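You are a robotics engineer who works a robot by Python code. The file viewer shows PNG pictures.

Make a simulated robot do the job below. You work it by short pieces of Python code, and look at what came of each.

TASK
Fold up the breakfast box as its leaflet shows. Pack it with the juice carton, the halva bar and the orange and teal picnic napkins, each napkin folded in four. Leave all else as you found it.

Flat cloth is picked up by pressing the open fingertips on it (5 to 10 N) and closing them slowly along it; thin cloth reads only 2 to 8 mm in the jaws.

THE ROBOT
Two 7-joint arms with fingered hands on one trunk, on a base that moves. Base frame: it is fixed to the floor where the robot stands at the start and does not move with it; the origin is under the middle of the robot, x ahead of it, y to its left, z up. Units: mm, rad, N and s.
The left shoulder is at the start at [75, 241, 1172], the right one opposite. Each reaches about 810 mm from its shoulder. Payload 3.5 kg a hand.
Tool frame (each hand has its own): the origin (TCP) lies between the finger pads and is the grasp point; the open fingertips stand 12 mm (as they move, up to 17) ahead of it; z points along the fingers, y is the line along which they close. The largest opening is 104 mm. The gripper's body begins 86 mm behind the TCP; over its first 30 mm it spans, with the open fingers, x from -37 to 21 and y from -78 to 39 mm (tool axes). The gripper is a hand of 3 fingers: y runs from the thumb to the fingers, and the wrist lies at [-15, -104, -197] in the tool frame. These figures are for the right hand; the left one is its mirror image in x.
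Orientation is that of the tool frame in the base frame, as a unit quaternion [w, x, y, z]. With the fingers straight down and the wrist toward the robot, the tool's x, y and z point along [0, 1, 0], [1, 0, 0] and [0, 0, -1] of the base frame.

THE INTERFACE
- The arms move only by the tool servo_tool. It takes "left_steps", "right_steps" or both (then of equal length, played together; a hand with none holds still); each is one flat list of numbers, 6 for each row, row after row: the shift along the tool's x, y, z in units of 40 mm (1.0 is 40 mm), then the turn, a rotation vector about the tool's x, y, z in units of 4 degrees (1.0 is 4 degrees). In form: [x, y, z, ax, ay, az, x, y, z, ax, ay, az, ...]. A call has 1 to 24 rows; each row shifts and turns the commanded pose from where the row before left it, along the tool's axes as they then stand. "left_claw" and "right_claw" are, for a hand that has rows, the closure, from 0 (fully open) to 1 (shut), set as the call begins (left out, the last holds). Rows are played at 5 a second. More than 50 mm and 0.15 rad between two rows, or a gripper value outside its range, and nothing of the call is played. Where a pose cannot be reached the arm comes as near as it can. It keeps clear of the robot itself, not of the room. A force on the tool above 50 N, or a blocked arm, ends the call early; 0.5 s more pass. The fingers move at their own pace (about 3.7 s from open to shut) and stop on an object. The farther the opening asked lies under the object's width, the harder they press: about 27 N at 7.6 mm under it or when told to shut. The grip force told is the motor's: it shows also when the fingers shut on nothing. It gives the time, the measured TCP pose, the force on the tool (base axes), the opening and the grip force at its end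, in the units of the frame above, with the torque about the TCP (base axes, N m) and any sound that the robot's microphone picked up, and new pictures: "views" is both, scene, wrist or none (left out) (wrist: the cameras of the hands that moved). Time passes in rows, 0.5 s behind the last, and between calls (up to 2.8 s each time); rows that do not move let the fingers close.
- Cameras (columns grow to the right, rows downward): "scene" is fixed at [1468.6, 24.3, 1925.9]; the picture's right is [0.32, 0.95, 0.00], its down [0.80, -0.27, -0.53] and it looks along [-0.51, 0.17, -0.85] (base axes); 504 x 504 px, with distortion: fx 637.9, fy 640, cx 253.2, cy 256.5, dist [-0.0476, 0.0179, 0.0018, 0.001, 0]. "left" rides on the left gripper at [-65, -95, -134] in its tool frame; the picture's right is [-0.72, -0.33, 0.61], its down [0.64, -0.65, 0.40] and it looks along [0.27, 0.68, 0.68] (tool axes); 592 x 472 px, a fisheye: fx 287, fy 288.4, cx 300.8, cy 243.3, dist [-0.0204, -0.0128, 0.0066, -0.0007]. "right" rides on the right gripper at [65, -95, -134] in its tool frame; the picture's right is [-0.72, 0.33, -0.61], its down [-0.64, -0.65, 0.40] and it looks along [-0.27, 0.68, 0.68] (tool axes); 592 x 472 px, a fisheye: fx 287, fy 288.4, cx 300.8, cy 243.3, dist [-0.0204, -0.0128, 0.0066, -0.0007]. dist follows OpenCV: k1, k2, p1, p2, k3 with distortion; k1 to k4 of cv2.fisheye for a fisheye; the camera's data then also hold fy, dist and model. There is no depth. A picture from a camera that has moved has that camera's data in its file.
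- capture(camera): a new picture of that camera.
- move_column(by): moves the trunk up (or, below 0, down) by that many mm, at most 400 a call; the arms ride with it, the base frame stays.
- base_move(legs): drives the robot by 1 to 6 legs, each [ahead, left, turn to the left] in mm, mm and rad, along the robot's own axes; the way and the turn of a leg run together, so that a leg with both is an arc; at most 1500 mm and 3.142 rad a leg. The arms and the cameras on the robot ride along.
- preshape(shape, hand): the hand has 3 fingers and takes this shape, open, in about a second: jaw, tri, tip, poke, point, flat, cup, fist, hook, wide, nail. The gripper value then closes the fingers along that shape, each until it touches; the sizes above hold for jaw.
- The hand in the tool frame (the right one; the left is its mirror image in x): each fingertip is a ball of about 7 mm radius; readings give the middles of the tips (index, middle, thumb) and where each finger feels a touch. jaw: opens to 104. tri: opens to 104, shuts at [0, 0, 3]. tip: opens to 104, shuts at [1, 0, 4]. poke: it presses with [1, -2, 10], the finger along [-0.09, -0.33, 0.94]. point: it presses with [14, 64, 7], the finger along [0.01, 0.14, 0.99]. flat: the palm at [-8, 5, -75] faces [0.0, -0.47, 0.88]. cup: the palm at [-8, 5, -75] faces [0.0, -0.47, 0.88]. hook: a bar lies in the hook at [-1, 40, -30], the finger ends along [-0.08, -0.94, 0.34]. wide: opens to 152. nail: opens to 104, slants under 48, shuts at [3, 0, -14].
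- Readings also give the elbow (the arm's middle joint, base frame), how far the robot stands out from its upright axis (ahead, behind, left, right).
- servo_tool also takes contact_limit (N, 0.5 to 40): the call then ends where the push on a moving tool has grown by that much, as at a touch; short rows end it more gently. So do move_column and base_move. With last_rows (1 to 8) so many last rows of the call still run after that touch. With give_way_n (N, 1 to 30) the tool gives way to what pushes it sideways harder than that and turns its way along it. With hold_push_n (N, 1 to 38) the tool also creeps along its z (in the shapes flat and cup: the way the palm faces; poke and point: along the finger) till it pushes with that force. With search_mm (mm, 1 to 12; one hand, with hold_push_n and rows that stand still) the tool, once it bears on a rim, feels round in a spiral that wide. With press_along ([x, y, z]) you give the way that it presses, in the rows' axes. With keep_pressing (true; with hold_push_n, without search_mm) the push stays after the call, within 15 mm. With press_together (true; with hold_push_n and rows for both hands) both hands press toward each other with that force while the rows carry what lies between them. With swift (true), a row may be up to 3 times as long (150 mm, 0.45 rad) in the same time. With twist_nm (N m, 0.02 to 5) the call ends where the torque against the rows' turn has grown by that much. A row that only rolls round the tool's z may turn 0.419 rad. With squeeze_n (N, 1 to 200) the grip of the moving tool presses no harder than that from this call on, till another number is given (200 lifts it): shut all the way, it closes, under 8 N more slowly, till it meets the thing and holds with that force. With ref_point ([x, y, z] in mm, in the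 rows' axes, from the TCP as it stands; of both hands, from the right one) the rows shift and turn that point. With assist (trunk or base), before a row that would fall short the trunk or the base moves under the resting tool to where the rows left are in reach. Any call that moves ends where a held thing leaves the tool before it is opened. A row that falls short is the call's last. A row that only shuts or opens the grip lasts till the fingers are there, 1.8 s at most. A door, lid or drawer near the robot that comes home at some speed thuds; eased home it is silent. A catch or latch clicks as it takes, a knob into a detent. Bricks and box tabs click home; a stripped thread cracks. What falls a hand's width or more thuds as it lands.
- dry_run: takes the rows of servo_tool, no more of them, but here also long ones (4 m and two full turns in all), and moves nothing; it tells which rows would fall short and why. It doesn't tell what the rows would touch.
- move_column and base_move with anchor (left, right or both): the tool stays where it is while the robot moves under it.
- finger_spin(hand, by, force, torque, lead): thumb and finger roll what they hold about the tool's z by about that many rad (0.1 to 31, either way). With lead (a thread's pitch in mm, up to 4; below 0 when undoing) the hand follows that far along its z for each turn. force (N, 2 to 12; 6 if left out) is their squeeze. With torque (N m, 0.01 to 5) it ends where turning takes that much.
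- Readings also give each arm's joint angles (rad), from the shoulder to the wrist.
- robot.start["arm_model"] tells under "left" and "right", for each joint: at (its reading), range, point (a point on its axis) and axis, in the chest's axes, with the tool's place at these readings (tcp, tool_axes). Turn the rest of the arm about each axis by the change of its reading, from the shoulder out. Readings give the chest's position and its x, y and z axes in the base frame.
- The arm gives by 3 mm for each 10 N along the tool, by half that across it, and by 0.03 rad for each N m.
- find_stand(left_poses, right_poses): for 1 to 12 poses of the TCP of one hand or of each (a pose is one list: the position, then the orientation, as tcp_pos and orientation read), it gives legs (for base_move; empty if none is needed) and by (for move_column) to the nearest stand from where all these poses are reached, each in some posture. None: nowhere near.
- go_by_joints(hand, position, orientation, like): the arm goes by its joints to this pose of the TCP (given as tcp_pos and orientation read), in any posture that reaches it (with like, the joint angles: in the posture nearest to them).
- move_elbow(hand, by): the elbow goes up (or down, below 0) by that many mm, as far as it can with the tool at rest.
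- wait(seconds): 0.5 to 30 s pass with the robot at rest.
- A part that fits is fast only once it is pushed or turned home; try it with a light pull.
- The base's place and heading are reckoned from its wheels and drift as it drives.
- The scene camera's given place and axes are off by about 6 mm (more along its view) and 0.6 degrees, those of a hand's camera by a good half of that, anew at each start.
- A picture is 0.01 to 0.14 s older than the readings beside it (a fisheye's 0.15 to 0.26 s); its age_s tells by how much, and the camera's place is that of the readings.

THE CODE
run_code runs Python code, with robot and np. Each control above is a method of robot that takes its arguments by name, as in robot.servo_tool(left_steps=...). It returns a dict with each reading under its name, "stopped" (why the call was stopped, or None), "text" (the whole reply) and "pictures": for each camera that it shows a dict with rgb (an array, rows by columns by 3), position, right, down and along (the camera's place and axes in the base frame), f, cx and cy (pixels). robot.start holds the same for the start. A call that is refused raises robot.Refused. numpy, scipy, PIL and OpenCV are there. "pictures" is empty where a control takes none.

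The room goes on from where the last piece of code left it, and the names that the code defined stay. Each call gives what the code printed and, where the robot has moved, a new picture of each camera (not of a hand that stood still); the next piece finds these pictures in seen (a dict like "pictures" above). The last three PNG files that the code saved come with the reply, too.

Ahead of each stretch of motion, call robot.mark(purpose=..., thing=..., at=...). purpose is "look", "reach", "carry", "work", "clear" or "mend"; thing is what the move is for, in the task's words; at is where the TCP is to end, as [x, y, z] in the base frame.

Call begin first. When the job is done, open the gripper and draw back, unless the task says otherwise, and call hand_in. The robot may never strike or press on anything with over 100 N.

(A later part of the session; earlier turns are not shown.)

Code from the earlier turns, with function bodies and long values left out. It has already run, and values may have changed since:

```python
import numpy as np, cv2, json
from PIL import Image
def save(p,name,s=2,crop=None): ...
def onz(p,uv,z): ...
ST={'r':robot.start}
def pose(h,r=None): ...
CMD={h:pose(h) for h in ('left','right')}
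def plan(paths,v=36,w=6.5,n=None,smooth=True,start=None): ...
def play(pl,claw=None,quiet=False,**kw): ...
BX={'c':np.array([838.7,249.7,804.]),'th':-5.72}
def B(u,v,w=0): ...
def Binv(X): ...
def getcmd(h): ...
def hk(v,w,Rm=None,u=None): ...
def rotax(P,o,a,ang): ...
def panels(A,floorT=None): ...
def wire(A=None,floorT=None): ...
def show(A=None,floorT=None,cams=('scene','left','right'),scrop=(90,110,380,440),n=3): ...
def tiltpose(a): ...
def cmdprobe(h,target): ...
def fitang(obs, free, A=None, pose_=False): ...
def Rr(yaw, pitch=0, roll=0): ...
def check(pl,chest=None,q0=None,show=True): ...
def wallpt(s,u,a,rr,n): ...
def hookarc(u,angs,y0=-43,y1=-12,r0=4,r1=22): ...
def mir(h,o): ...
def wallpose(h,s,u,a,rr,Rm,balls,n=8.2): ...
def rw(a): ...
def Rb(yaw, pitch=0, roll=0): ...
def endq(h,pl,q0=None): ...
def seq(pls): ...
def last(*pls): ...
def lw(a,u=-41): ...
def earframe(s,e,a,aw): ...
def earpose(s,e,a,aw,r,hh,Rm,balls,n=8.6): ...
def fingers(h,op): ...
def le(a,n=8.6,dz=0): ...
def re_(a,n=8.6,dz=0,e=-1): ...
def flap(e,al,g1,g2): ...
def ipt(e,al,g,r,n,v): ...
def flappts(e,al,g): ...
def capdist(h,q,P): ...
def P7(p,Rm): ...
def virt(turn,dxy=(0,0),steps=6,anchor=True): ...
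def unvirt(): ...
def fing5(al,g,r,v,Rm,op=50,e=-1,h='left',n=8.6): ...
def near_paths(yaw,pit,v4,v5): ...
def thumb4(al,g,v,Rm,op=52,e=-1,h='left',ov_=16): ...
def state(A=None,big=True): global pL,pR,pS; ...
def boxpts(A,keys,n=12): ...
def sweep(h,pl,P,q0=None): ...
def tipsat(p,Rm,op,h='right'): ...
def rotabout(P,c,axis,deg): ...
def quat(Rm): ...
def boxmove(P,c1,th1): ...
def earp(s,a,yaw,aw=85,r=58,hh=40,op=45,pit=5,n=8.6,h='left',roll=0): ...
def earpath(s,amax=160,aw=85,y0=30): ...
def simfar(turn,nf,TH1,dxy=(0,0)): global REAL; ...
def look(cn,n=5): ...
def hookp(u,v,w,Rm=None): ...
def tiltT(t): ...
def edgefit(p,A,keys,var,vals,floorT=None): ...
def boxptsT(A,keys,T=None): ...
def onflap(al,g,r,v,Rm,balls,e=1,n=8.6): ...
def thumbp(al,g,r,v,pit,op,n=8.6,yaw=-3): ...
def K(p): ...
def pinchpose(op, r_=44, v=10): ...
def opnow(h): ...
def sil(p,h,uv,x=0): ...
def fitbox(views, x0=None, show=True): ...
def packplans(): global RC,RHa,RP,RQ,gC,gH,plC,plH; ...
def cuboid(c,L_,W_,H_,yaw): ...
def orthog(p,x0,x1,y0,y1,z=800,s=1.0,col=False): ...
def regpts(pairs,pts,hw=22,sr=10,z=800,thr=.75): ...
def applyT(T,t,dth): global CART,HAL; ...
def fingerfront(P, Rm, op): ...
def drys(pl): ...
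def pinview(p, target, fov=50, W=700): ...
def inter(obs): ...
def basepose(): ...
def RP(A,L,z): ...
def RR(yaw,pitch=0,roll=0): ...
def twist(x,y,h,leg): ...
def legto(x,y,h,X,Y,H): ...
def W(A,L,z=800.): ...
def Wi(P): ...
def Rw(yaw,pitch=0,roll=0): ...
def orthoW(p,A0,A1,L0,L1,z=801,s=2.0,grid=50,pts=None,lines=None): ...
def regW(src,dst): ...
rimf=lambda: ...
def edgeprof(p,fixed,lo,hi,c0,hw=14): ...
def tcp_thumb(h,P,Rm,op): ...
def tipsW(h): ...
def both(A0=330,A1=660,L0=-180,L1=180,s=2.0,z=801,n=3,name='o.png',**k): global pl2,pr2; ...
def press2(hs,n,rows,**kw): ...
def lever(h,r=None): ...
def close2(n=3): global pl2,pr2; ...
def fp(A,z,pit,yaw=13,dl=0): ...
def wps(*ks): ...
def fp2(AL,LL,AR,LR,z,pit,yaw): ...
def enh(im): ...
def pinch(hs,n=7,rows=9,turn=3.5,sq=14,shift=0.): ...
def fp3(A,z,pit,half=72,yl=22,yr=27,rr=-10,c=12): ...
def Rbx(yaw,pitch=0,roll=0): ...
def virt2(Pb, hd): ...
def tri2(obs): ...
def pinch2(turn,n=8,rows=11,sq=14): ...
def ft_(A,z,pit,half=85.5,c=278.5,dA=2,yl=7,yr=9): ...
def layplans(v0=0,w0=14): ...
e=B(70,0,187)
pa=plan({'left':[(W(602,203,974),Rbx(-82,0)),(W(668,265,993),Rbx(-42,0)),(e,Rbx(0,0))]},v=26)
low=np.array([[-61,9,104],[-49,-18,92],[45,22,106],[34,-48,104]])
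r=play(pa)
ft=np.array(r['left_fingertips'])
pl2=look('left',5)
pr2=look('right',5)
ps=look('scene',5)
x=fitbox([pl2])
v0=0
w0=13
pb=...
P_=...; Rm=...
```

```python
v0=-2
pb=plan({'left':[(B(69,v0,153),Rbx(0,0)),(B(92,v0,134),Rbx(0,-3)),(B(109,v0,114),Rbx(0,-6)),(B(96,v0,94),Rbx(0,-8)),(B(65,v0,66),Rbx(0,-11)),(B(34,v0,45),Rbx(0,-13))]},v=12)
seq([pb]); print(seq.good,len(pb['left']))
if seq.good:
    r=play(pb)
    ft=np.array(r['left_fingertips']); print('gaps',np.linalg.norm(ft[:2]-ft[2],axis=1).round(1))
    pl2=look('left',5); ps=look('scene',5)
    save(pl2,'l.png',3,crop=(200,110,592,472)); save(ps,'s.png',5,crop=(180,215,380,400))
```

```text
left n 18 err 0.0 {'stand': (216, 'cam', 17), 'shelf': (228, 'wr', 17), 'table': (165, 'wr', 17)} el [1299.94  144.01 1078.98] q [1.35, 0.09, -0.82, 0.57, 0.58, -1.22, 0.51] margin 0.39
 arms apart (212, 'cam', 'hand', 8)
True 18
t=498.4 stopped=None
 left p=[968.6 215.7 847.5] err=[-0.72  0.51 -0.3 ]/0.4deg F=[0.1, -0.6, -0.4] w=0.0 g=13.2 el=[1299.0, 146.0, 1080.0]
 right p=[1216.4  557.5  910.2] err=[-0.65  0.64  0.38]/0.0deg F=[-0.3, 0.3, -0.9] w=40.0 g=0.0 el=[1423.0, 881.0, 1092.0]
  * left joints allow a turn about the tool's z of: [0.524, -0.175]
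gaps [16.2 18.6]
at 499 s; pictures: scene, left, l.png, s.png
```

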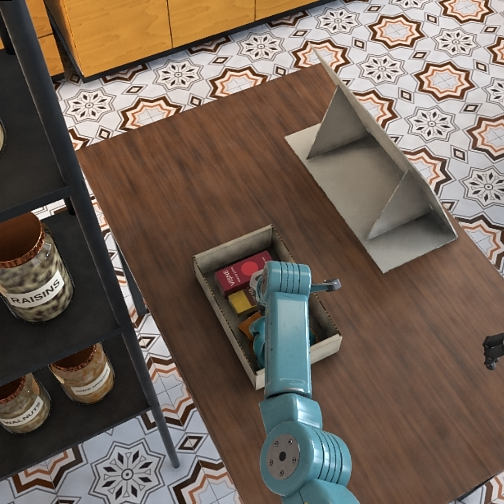

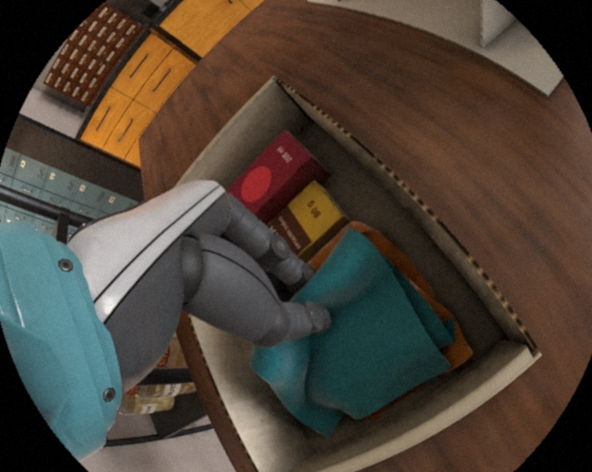

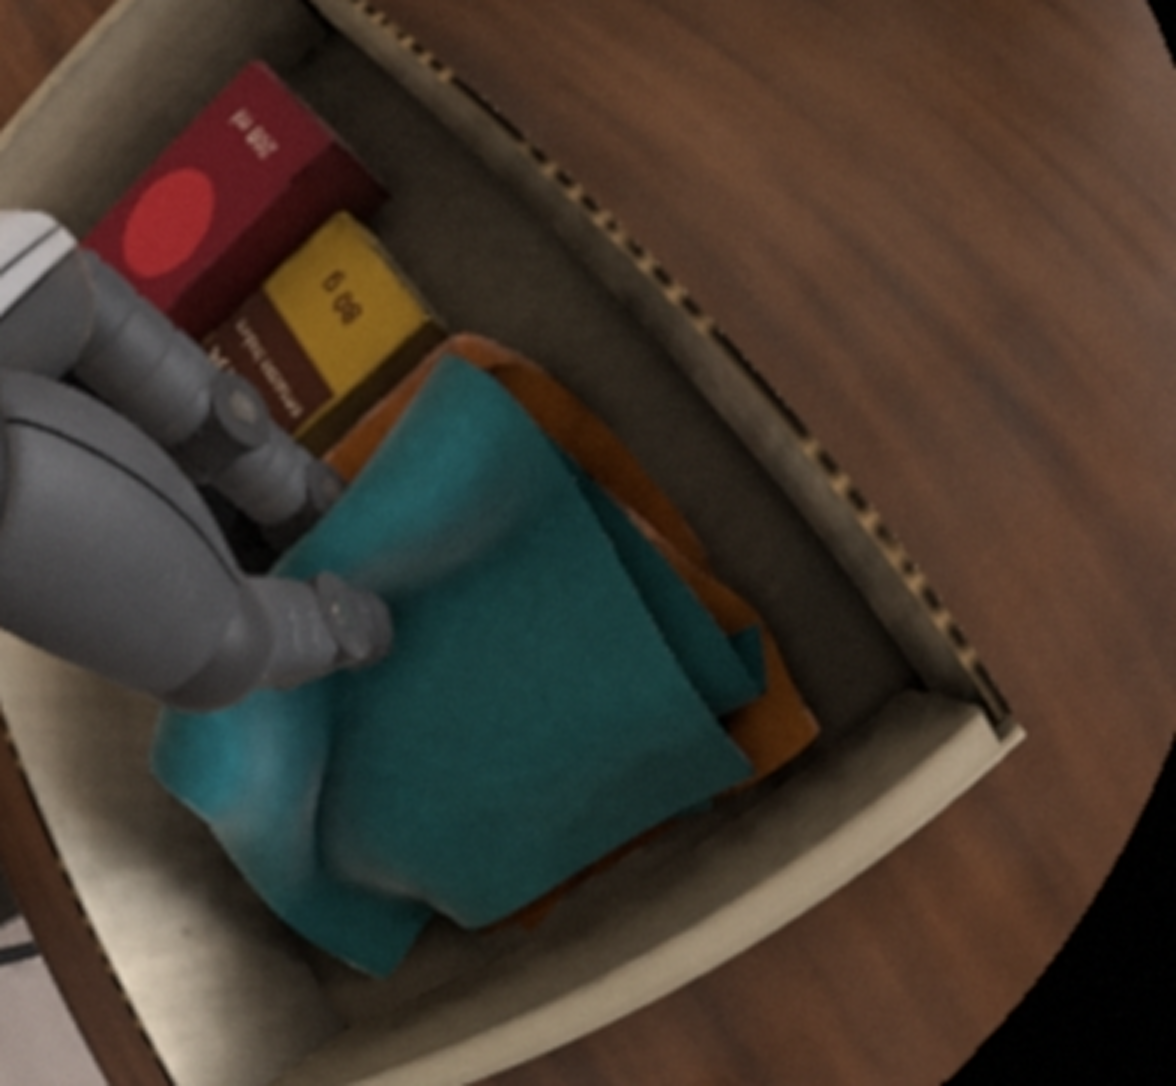

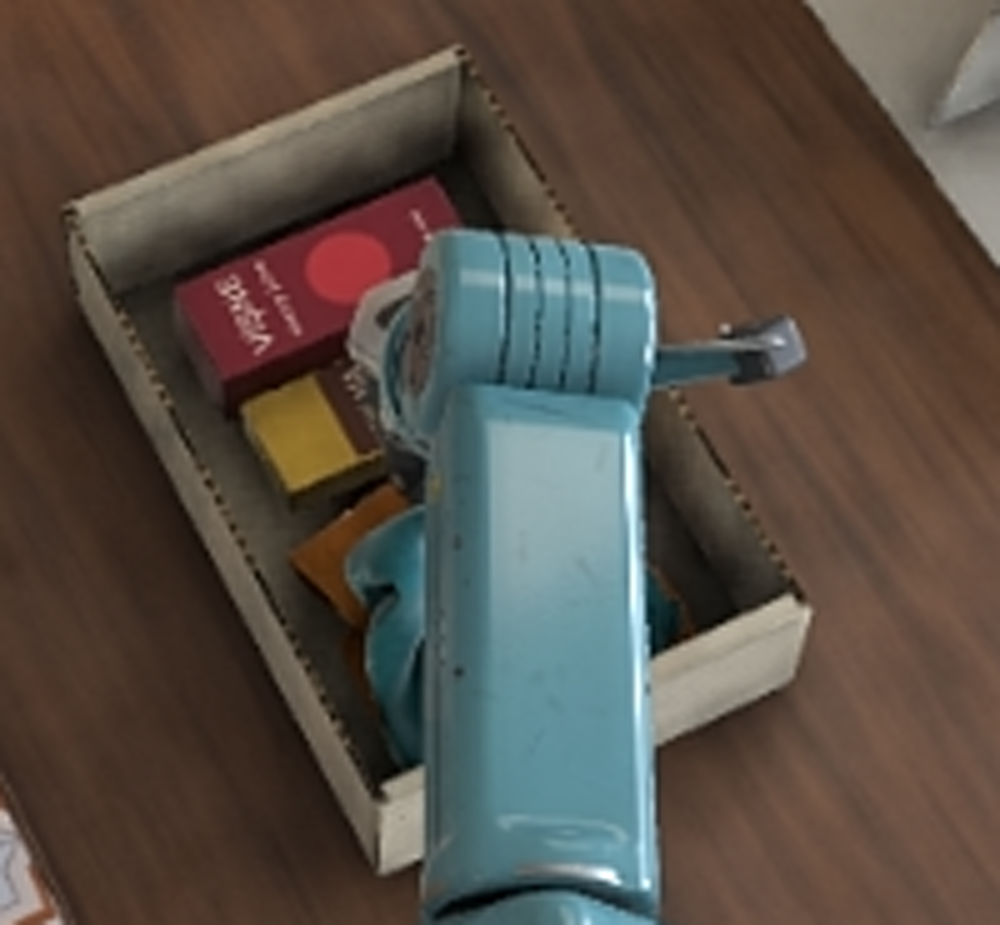

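```python
pc=plan({'left':[(B(26,v0,45),Rbx(0,-8)),(B(11,v0,49),Rbx(0,2)),(B(-2,v0,56),Rbx(0,8))]},n=7)
seq([pc]); print(seq.good, drys(pc)['text'][:100])
P_,Rm=pc['left'][-1]; print([Binv(P_+Rm@np.array(q)).round().tolist() for q in ([0,23,11],[0,30,4],[0,55,-38],[0,-23,11])])
if seq.good:
    robot.mark(purpose='clear',thing='teal napkin',at=[float(v) for v in pc['left'][-1][0]])
    r=play(pc,claw={'left':1-32/104})
    pl2=look('left',5); ps=look('scene',5)
    save(pl2,'l.png',3,crop=(200,110,592,472)); save(ps,'s.png',5,crop=(180,215,380,400))
```

```text
left n 7 err 0.0 {'stand': (217, 'cam', 0), 'shelf': (228, 'wr', 0), 'table': (157, 'cam', 6)} el [1321.45  103.26 1037.05] q [1.2, 0.23, -0.9, 0.95, 0.32, -1.04, 0.78] margin 0.51
 arms apart (231, 'cam', 'fing', 6)
True every row is in reach
left fingertips at the last pose, as now bent (base frame): [[933.0, 218.0, 85
[[-26.0, -2.0, 48.0], [-32.0, -2.0, 56.0], [-51.0, -2.0, 101.0], [19.0, -2.0, 42.0]]
t=500.3 stopped=None
 left p=[933.1 209.9 858.1] err=[-0.72  0.68 -0.7 ]/0.2deg F=[-0.3, 0.2, -0.1] w=31.3 g=0.0 el=[1322.0, 105.0, 1036.0]
 right p=[1216.4  557.7  910.1] err=[-0.65  0.84  0.28]/0.0deg F=[-0.2, 0.5, -0.9] w=40.0 g=0.1 el=[1423.0, 881.0, 1092.0]
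  * left joints allow a turn about the tool's z of: [0.873, -0.698]
at 500 s; pictures: scene, left, l.png, s.png
```

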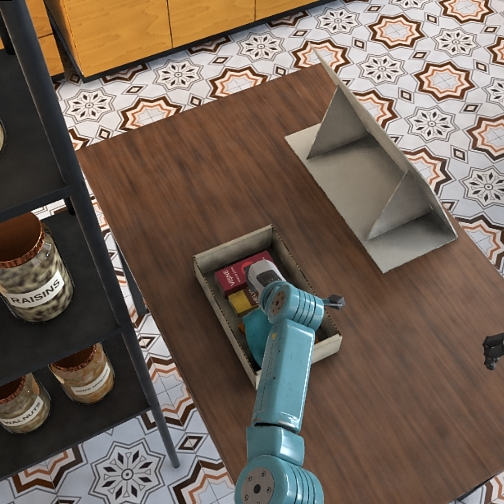

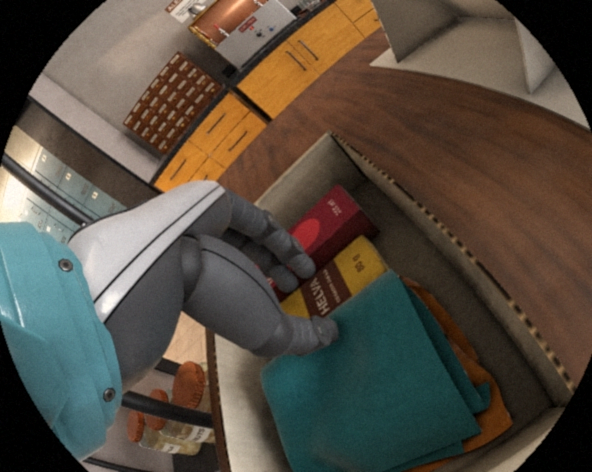

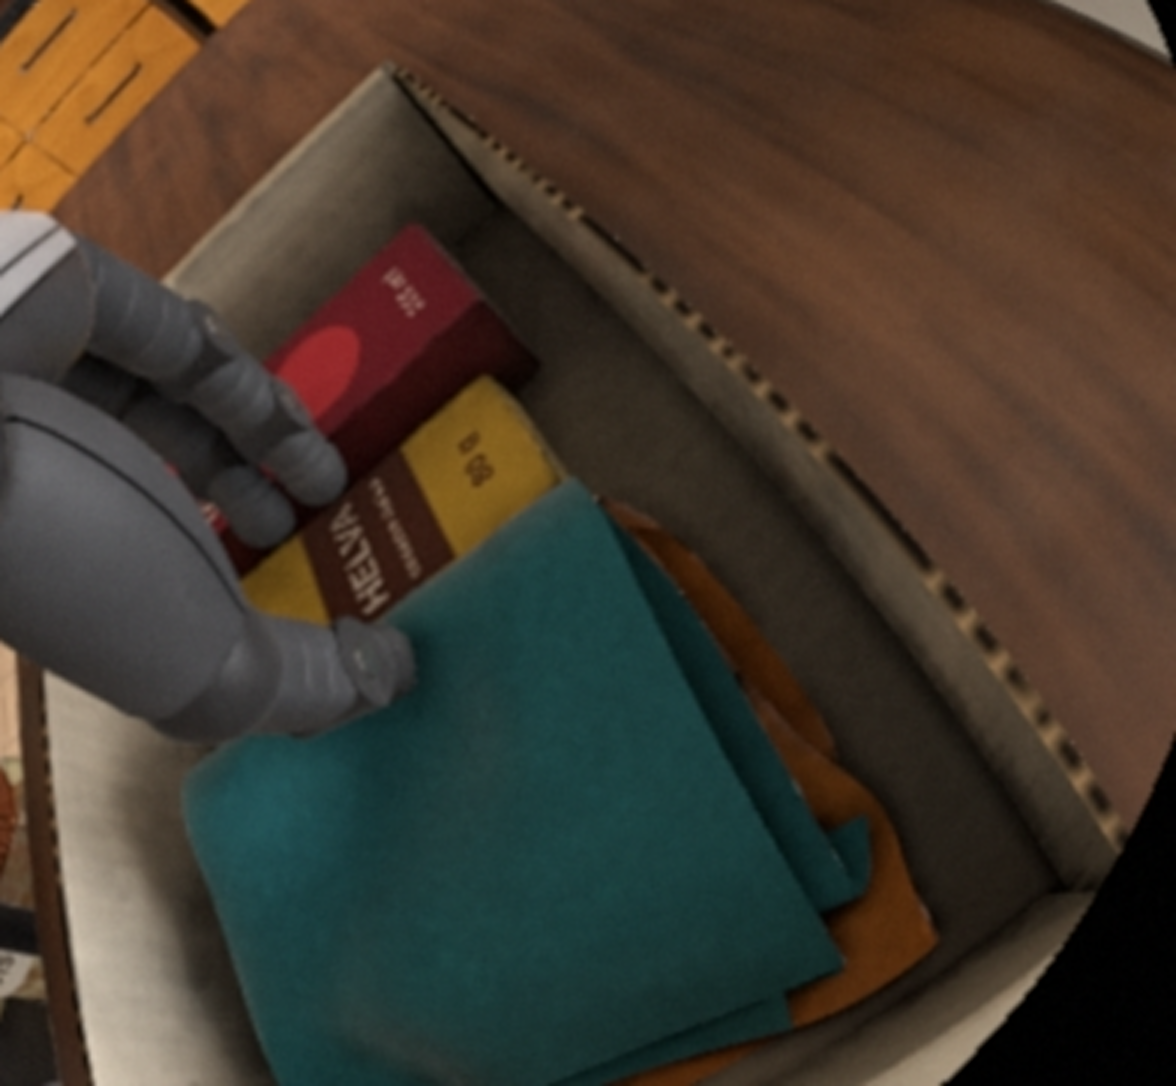

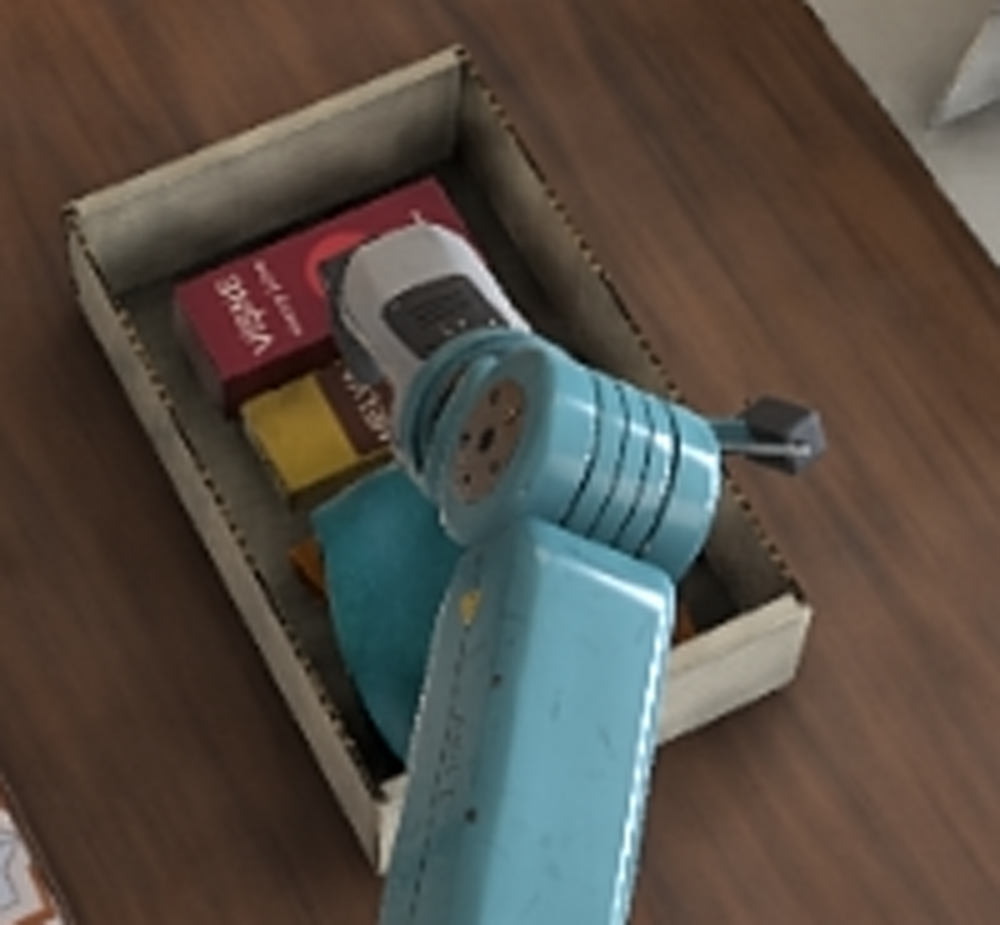

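```python
pd_=plan({'left':[(B(0,v0,88),Rbx(0,6)),(B(30,v0,122),Rbx(-4,2)),(B(75,-12,140),Rbx(-10,0))]},v=22)
seq([pd_]); print(seq.good)
if seq.good:
    robot.mark(purpose='clear',thing='teal napkin',at=[float(v) for v in pd_['left'][-1][0]])
    pl_rel=pl2
    r=play(pd_,claw={'left':0.0})
    pl2=look('left',6); ps=look('scene',5); pr2=look('right',5)
    save(pl2,'l.png',4,crop=(250,130,540,460)); save(ps,'s.png',5,crop=(180,215,380,400))
```

```text
left n 8 err 0.0 {'stand': (222, 'cam', 2), 'shelf': (233, 'wr', 1), 'table': (166, 'cam', 0)} el [1333.61   47.56 1046.53] q [1.2, 0.42, -0.8, 1.43, 0.58, -1.45, 0.62] margin 0.56
 arms apart (233, 'cam', 'fing', 0)
True
t=502.4 stopped=None
 left p=[1011.4  212.8  942.9] err=[-0.01  0.68  0.1 ]/0.4deg F=[-0.5, -0.4, -0.3] w=103.2 g=0.1 el=[1333.0, 46.0, 1049.0]
 right p=[1216.4  557.7  910.1] err=[-0.65  0.84  0.28]/0.0deg F=[-0.2, 0.4, -0.7] w=40.0 g=0.0 el=[1423.0, 881.0, 1092.0]
  * left joints allow a turn about the tool's z of: [1.396, -1.396]
at 502 s; pictures: scene, left, l.png, s.png
```

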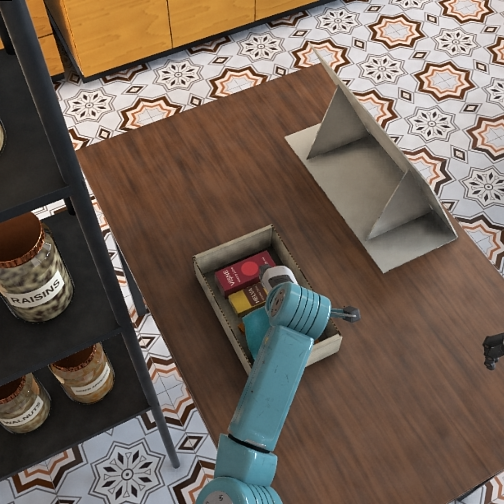

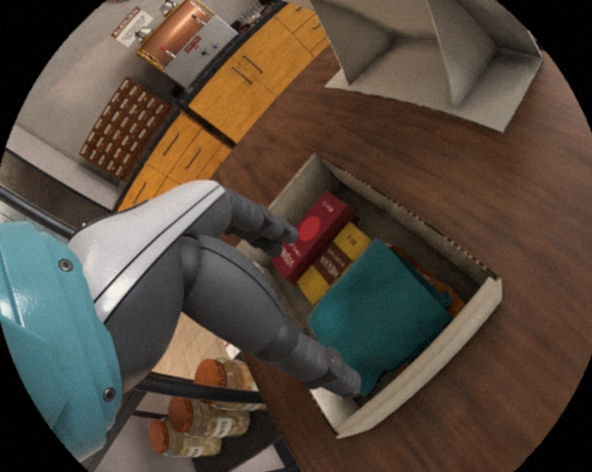

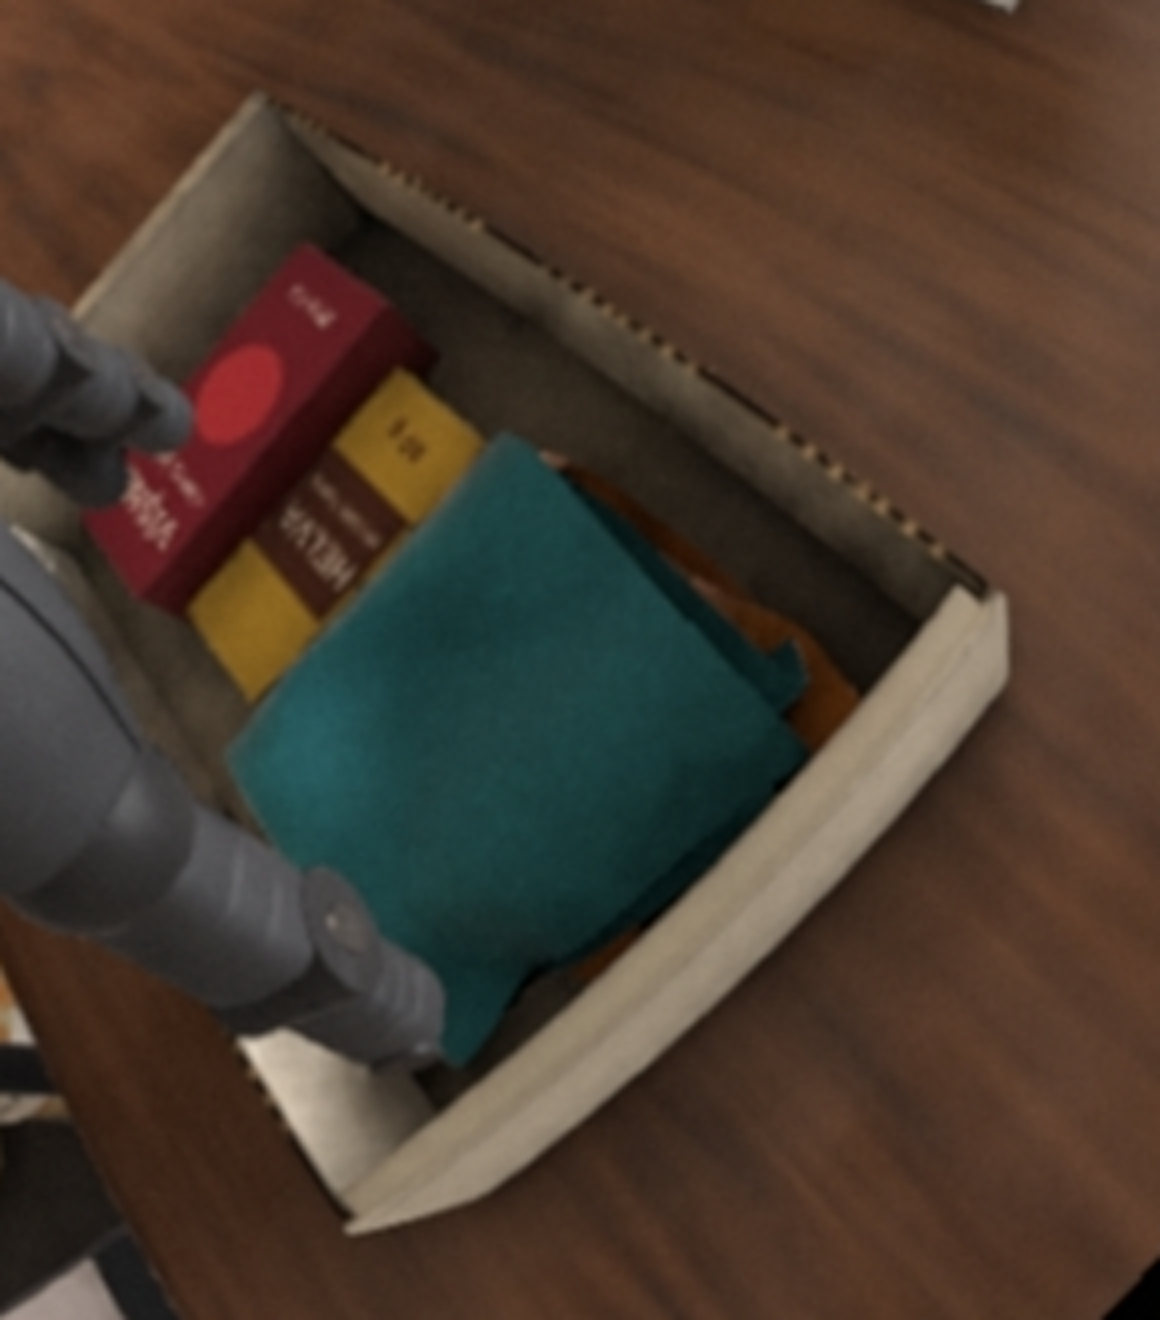

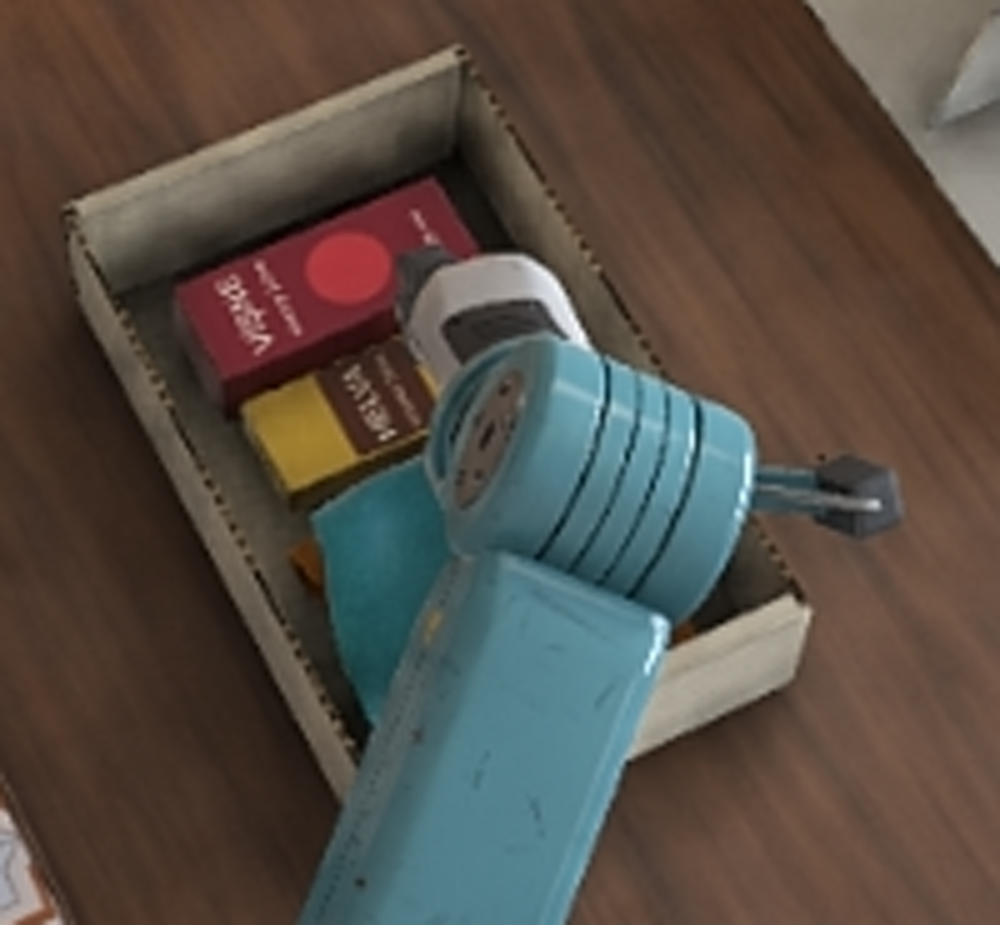

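```python
pts={'fold-left':[(pl2,(306.3,321)),(ps,(242,318.4)),(pl_rel,(261.5,374))],
     'fold-right':[(pl2,(375.5,238)),(pl_rel,(391,269))],
     'top open':[(pl2,(452.5,318)),(pl_rel,(481,433))],
     'bottom open':[(pl2,(448.5,290)),(pl_rel,(489,382.5))]}
for nm,obs in pts.items():
    X,e_=tri2(obs); print(nm,Binv(X).round(),e_)
for nm,p,uv,w in [('free-left',pl2,(365,396),22),('2nd open',pl_rel,(464,453),18),('lower open b',pl_rel,(489,407),18),('lower open c',pl_rel,(475,414),18)]:
    print(nm,Binv(np.array(onz(p,uv,802.8+w)).reshape(-1)[-3:]).round())
Image.fromarray(np.hstack([orthoW(p,660,850,225,420,z=828,s=3.2) for p in (pl_rel,pl2)])).save('o.png')
```

```text
fold-left [ 18. -61.  44.] [0.8, 0.3, 0.5]
fold-right [ 6. 50. 36.] [0.7, 0.7]
top open [116.  43.   8.] [0.5, 0.5]
bottom open [93. 60.  3.] [0.6, 0.6]
free-left [115. -65.  22.]
2nd open [121.  31.  18.]
lower open b [106.  54.  18.]
lower open c [104.  46.  18.]
at 502 s; pictures: o.png
```

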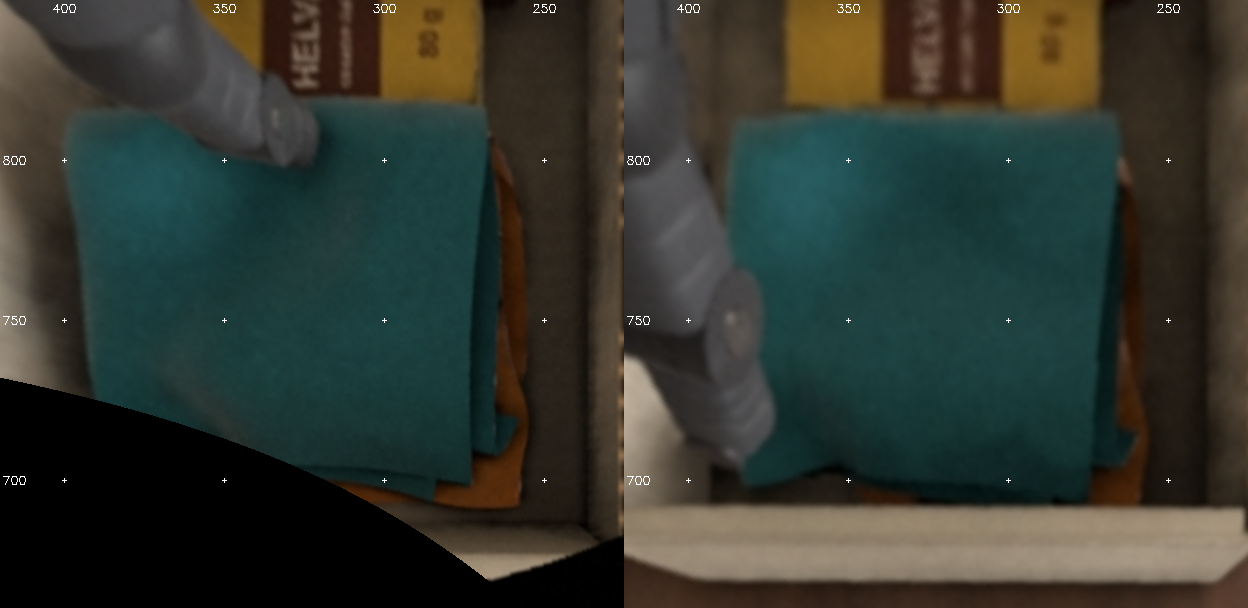

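```python
pe=plan({'left':[(W(650,345,952),Rw(-14,6)),(W(545,345,950),Rw(-18,12))],'right':[CMD['right']]},v=26) if False else None
pe=plan({'left':[(W(650,342,952),Rw(-14,6)),(W(545,345,950),Rw(-18,12))]},v=26)
pe['right']=[CMD['right']]*len(pe['left'])
seq([pe]); print(seq.good, drys(pe)['text'][:100])
if seq.good:
    robot.mark(purpose='clear',thing='breakfast box',at=[float(v) for v in pe['left'][-1][0]])
    r=play(pe,claw={'left':0.0,'right':0.0})
    pl2=look('left',6); ps=look('scene',6)
    save(ps,'s.png',6,crop=(180,215,360,400)); save(ps,'s2.png',2); save(pl2,'l.png',4,crop=(170,70,420,320))
```

```text
left n 10 err 0.0 {'stand': (277, 'hand', 0), 'shelf': (244, 'wr', 0), 'table': (148, 'up', 9)} el [1432.47  -44.23 1004.  ] q [0.82, 0.77, -0.8, 2.45, 0.42, -1.61, 0.97] margin 0.06
right n 10 err 0.0 {'stand': (259, 'fing', 0), 'shelf': (608, 'fing', 9), 'table': (219, 'wr', 9)} el [1422.47  880.64 1091.7 ] q [1.18, 1.05, -1.2, 2.25, 1.0, -1.07, 0.51] margin 0.26
 arms apart (238, 'cam', 'hand', 3)
True every row is in reach
left fingertips at the last pose, as now bent (base frame): [[1149.0, 244.0, 9
t=505.1 stopped=None
 left p=[1204.5  230.   950.2] err=[-0.36  0.21  0.2 ]/0.3deg F=[-0.7, 0.6, 0.4] w=103.2 g=0.1 el=[1432.0, -46.0, 1008.0]
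 right p=[1216.3  557.6  910.4] err=[-0.75  0.74  0.58]/0.0deg F=[-0.4, 0.4, -0.8] w=98.0 g=0.0 el=[1423.0, 881.0, 1093.0]
  * left joints allow a turn about the tool's z of: [4.363, -0.524]
  * right joints allow a turn about the tool's z of: [2.269, -3.491]
at 511 s; pictures: scene, right, left, s.png, s2.png, l.png
```

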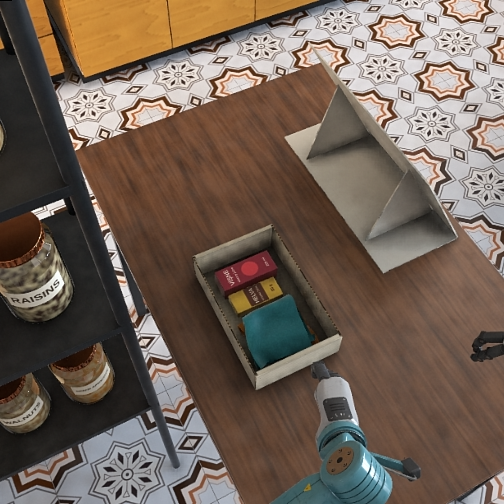

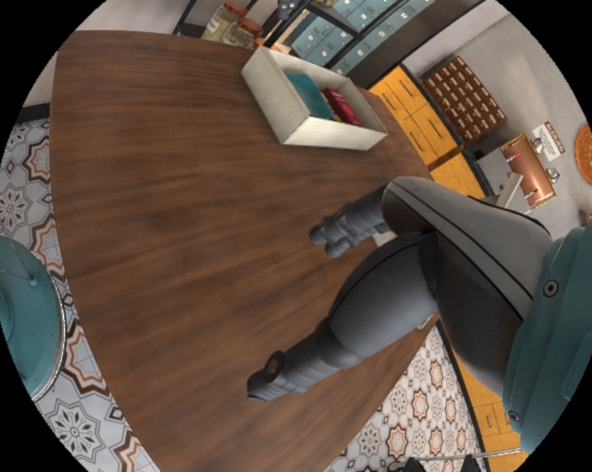

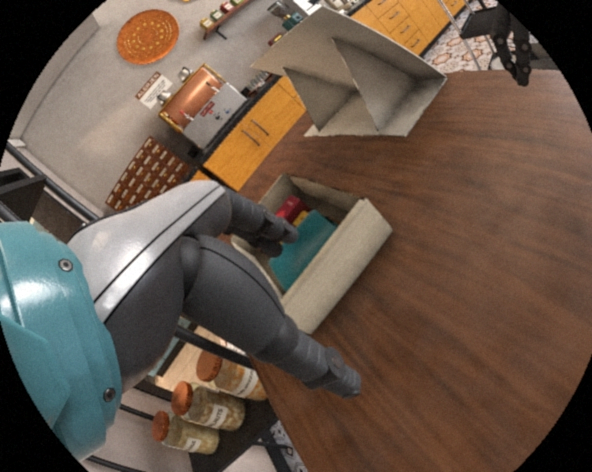

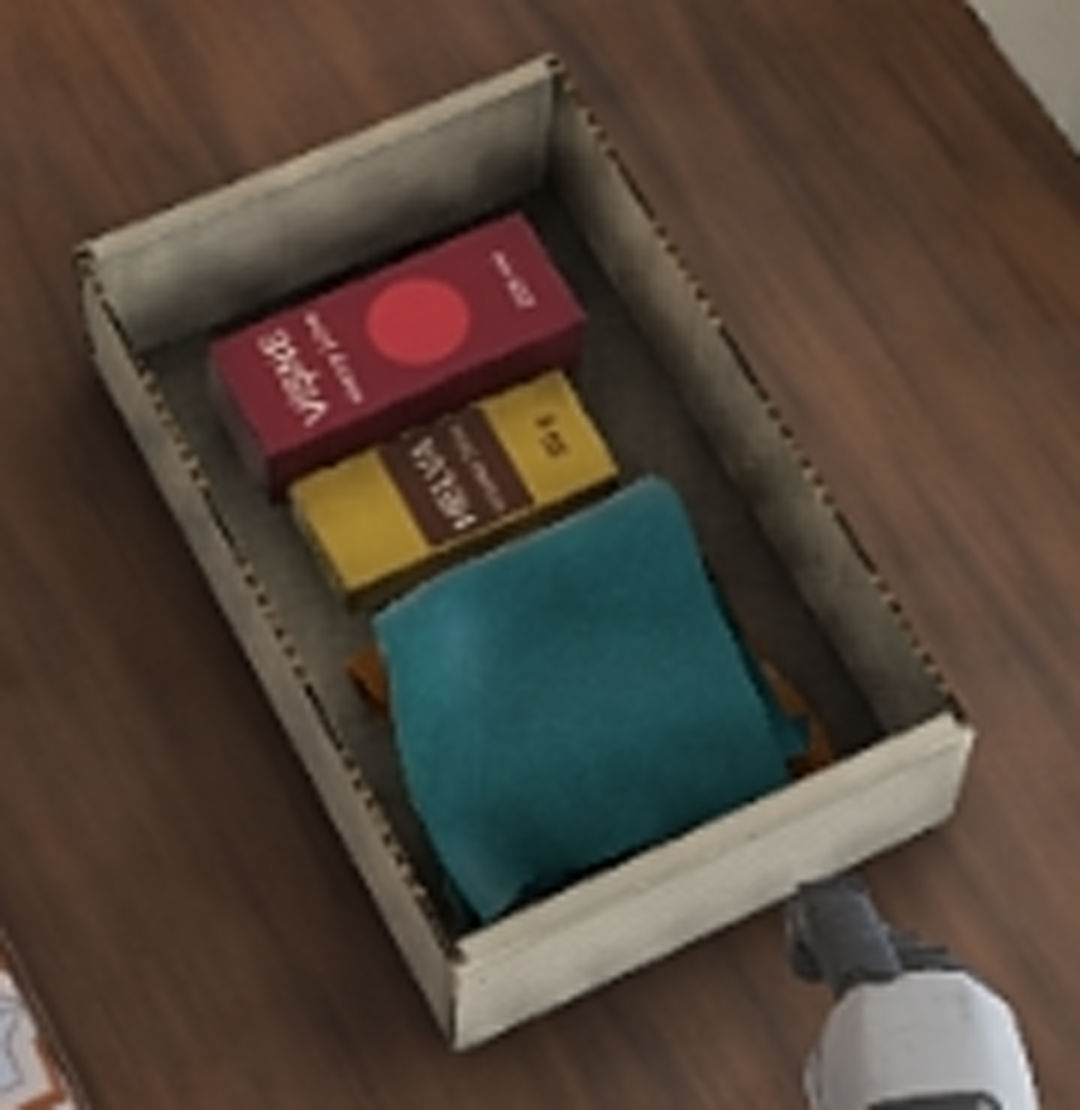

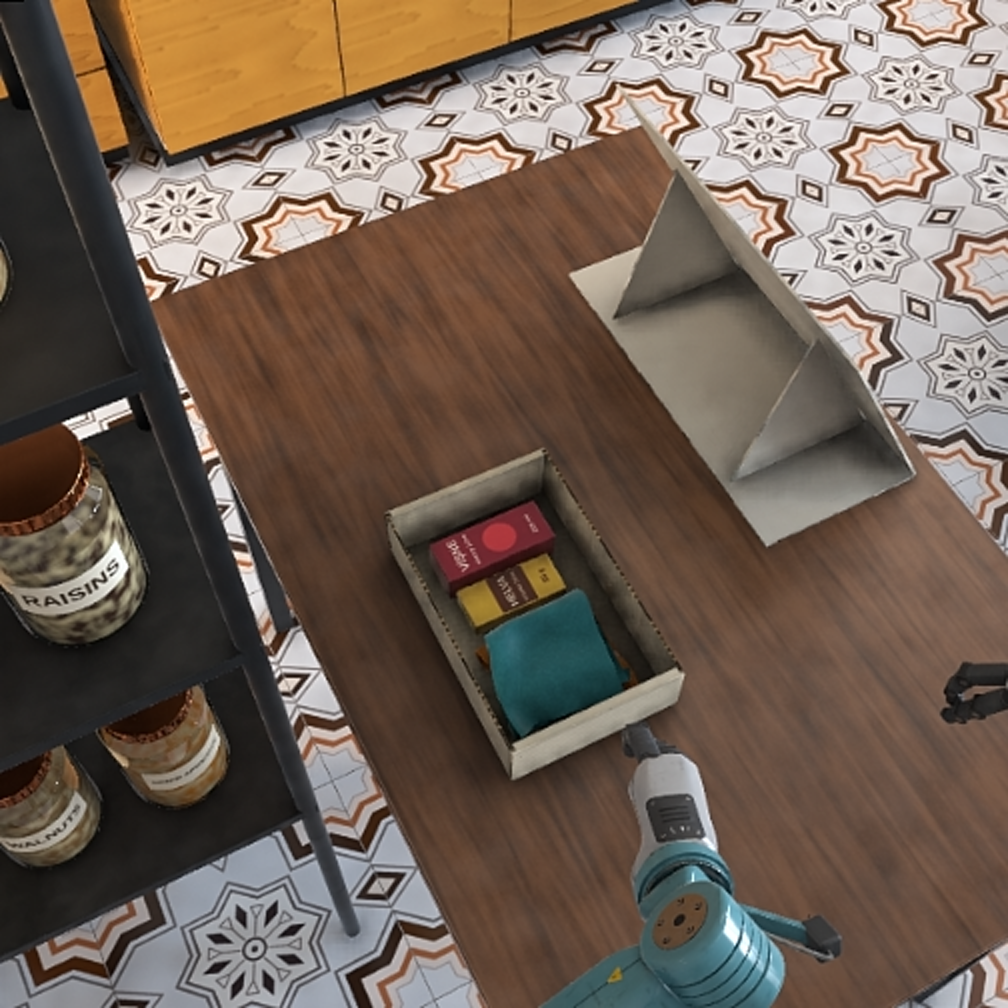

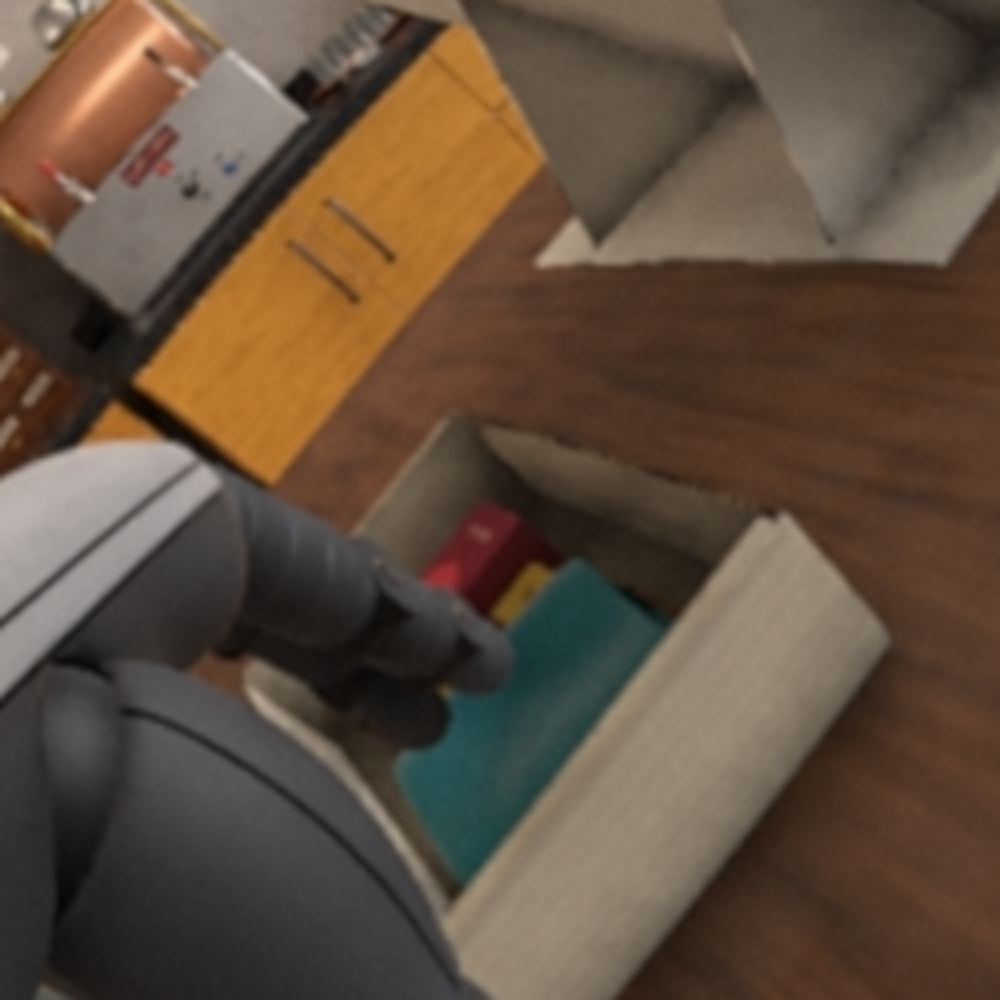

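```python
a=robot.start['pictures']['scene']['rgb']; b=np.clip(ps['rgb'],0,255).astype(np.uint8)
d=np.clip(np.abs(a.astype(int)-b.astype(int))*3,0,255).astype(np.uint8)
Image.fromarray(np.hstack([a,b,d])).save('cmp.png')
```

```text
at 511 s; pictures: cmp.png
```

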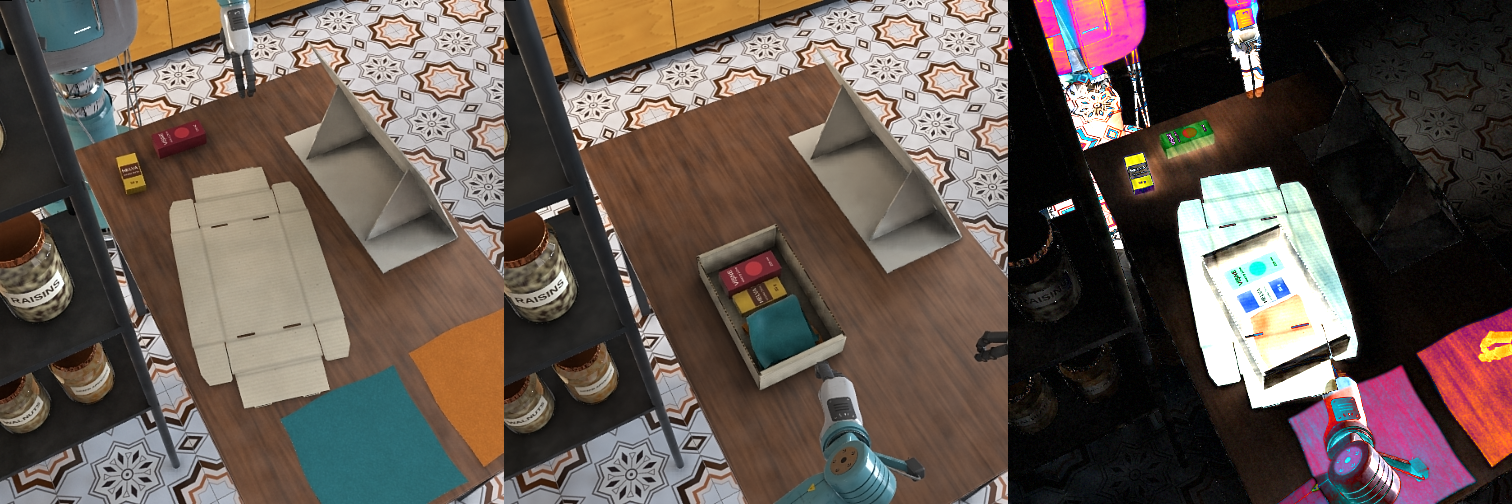

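Request:
hand_in()

```text
Handed in.
```

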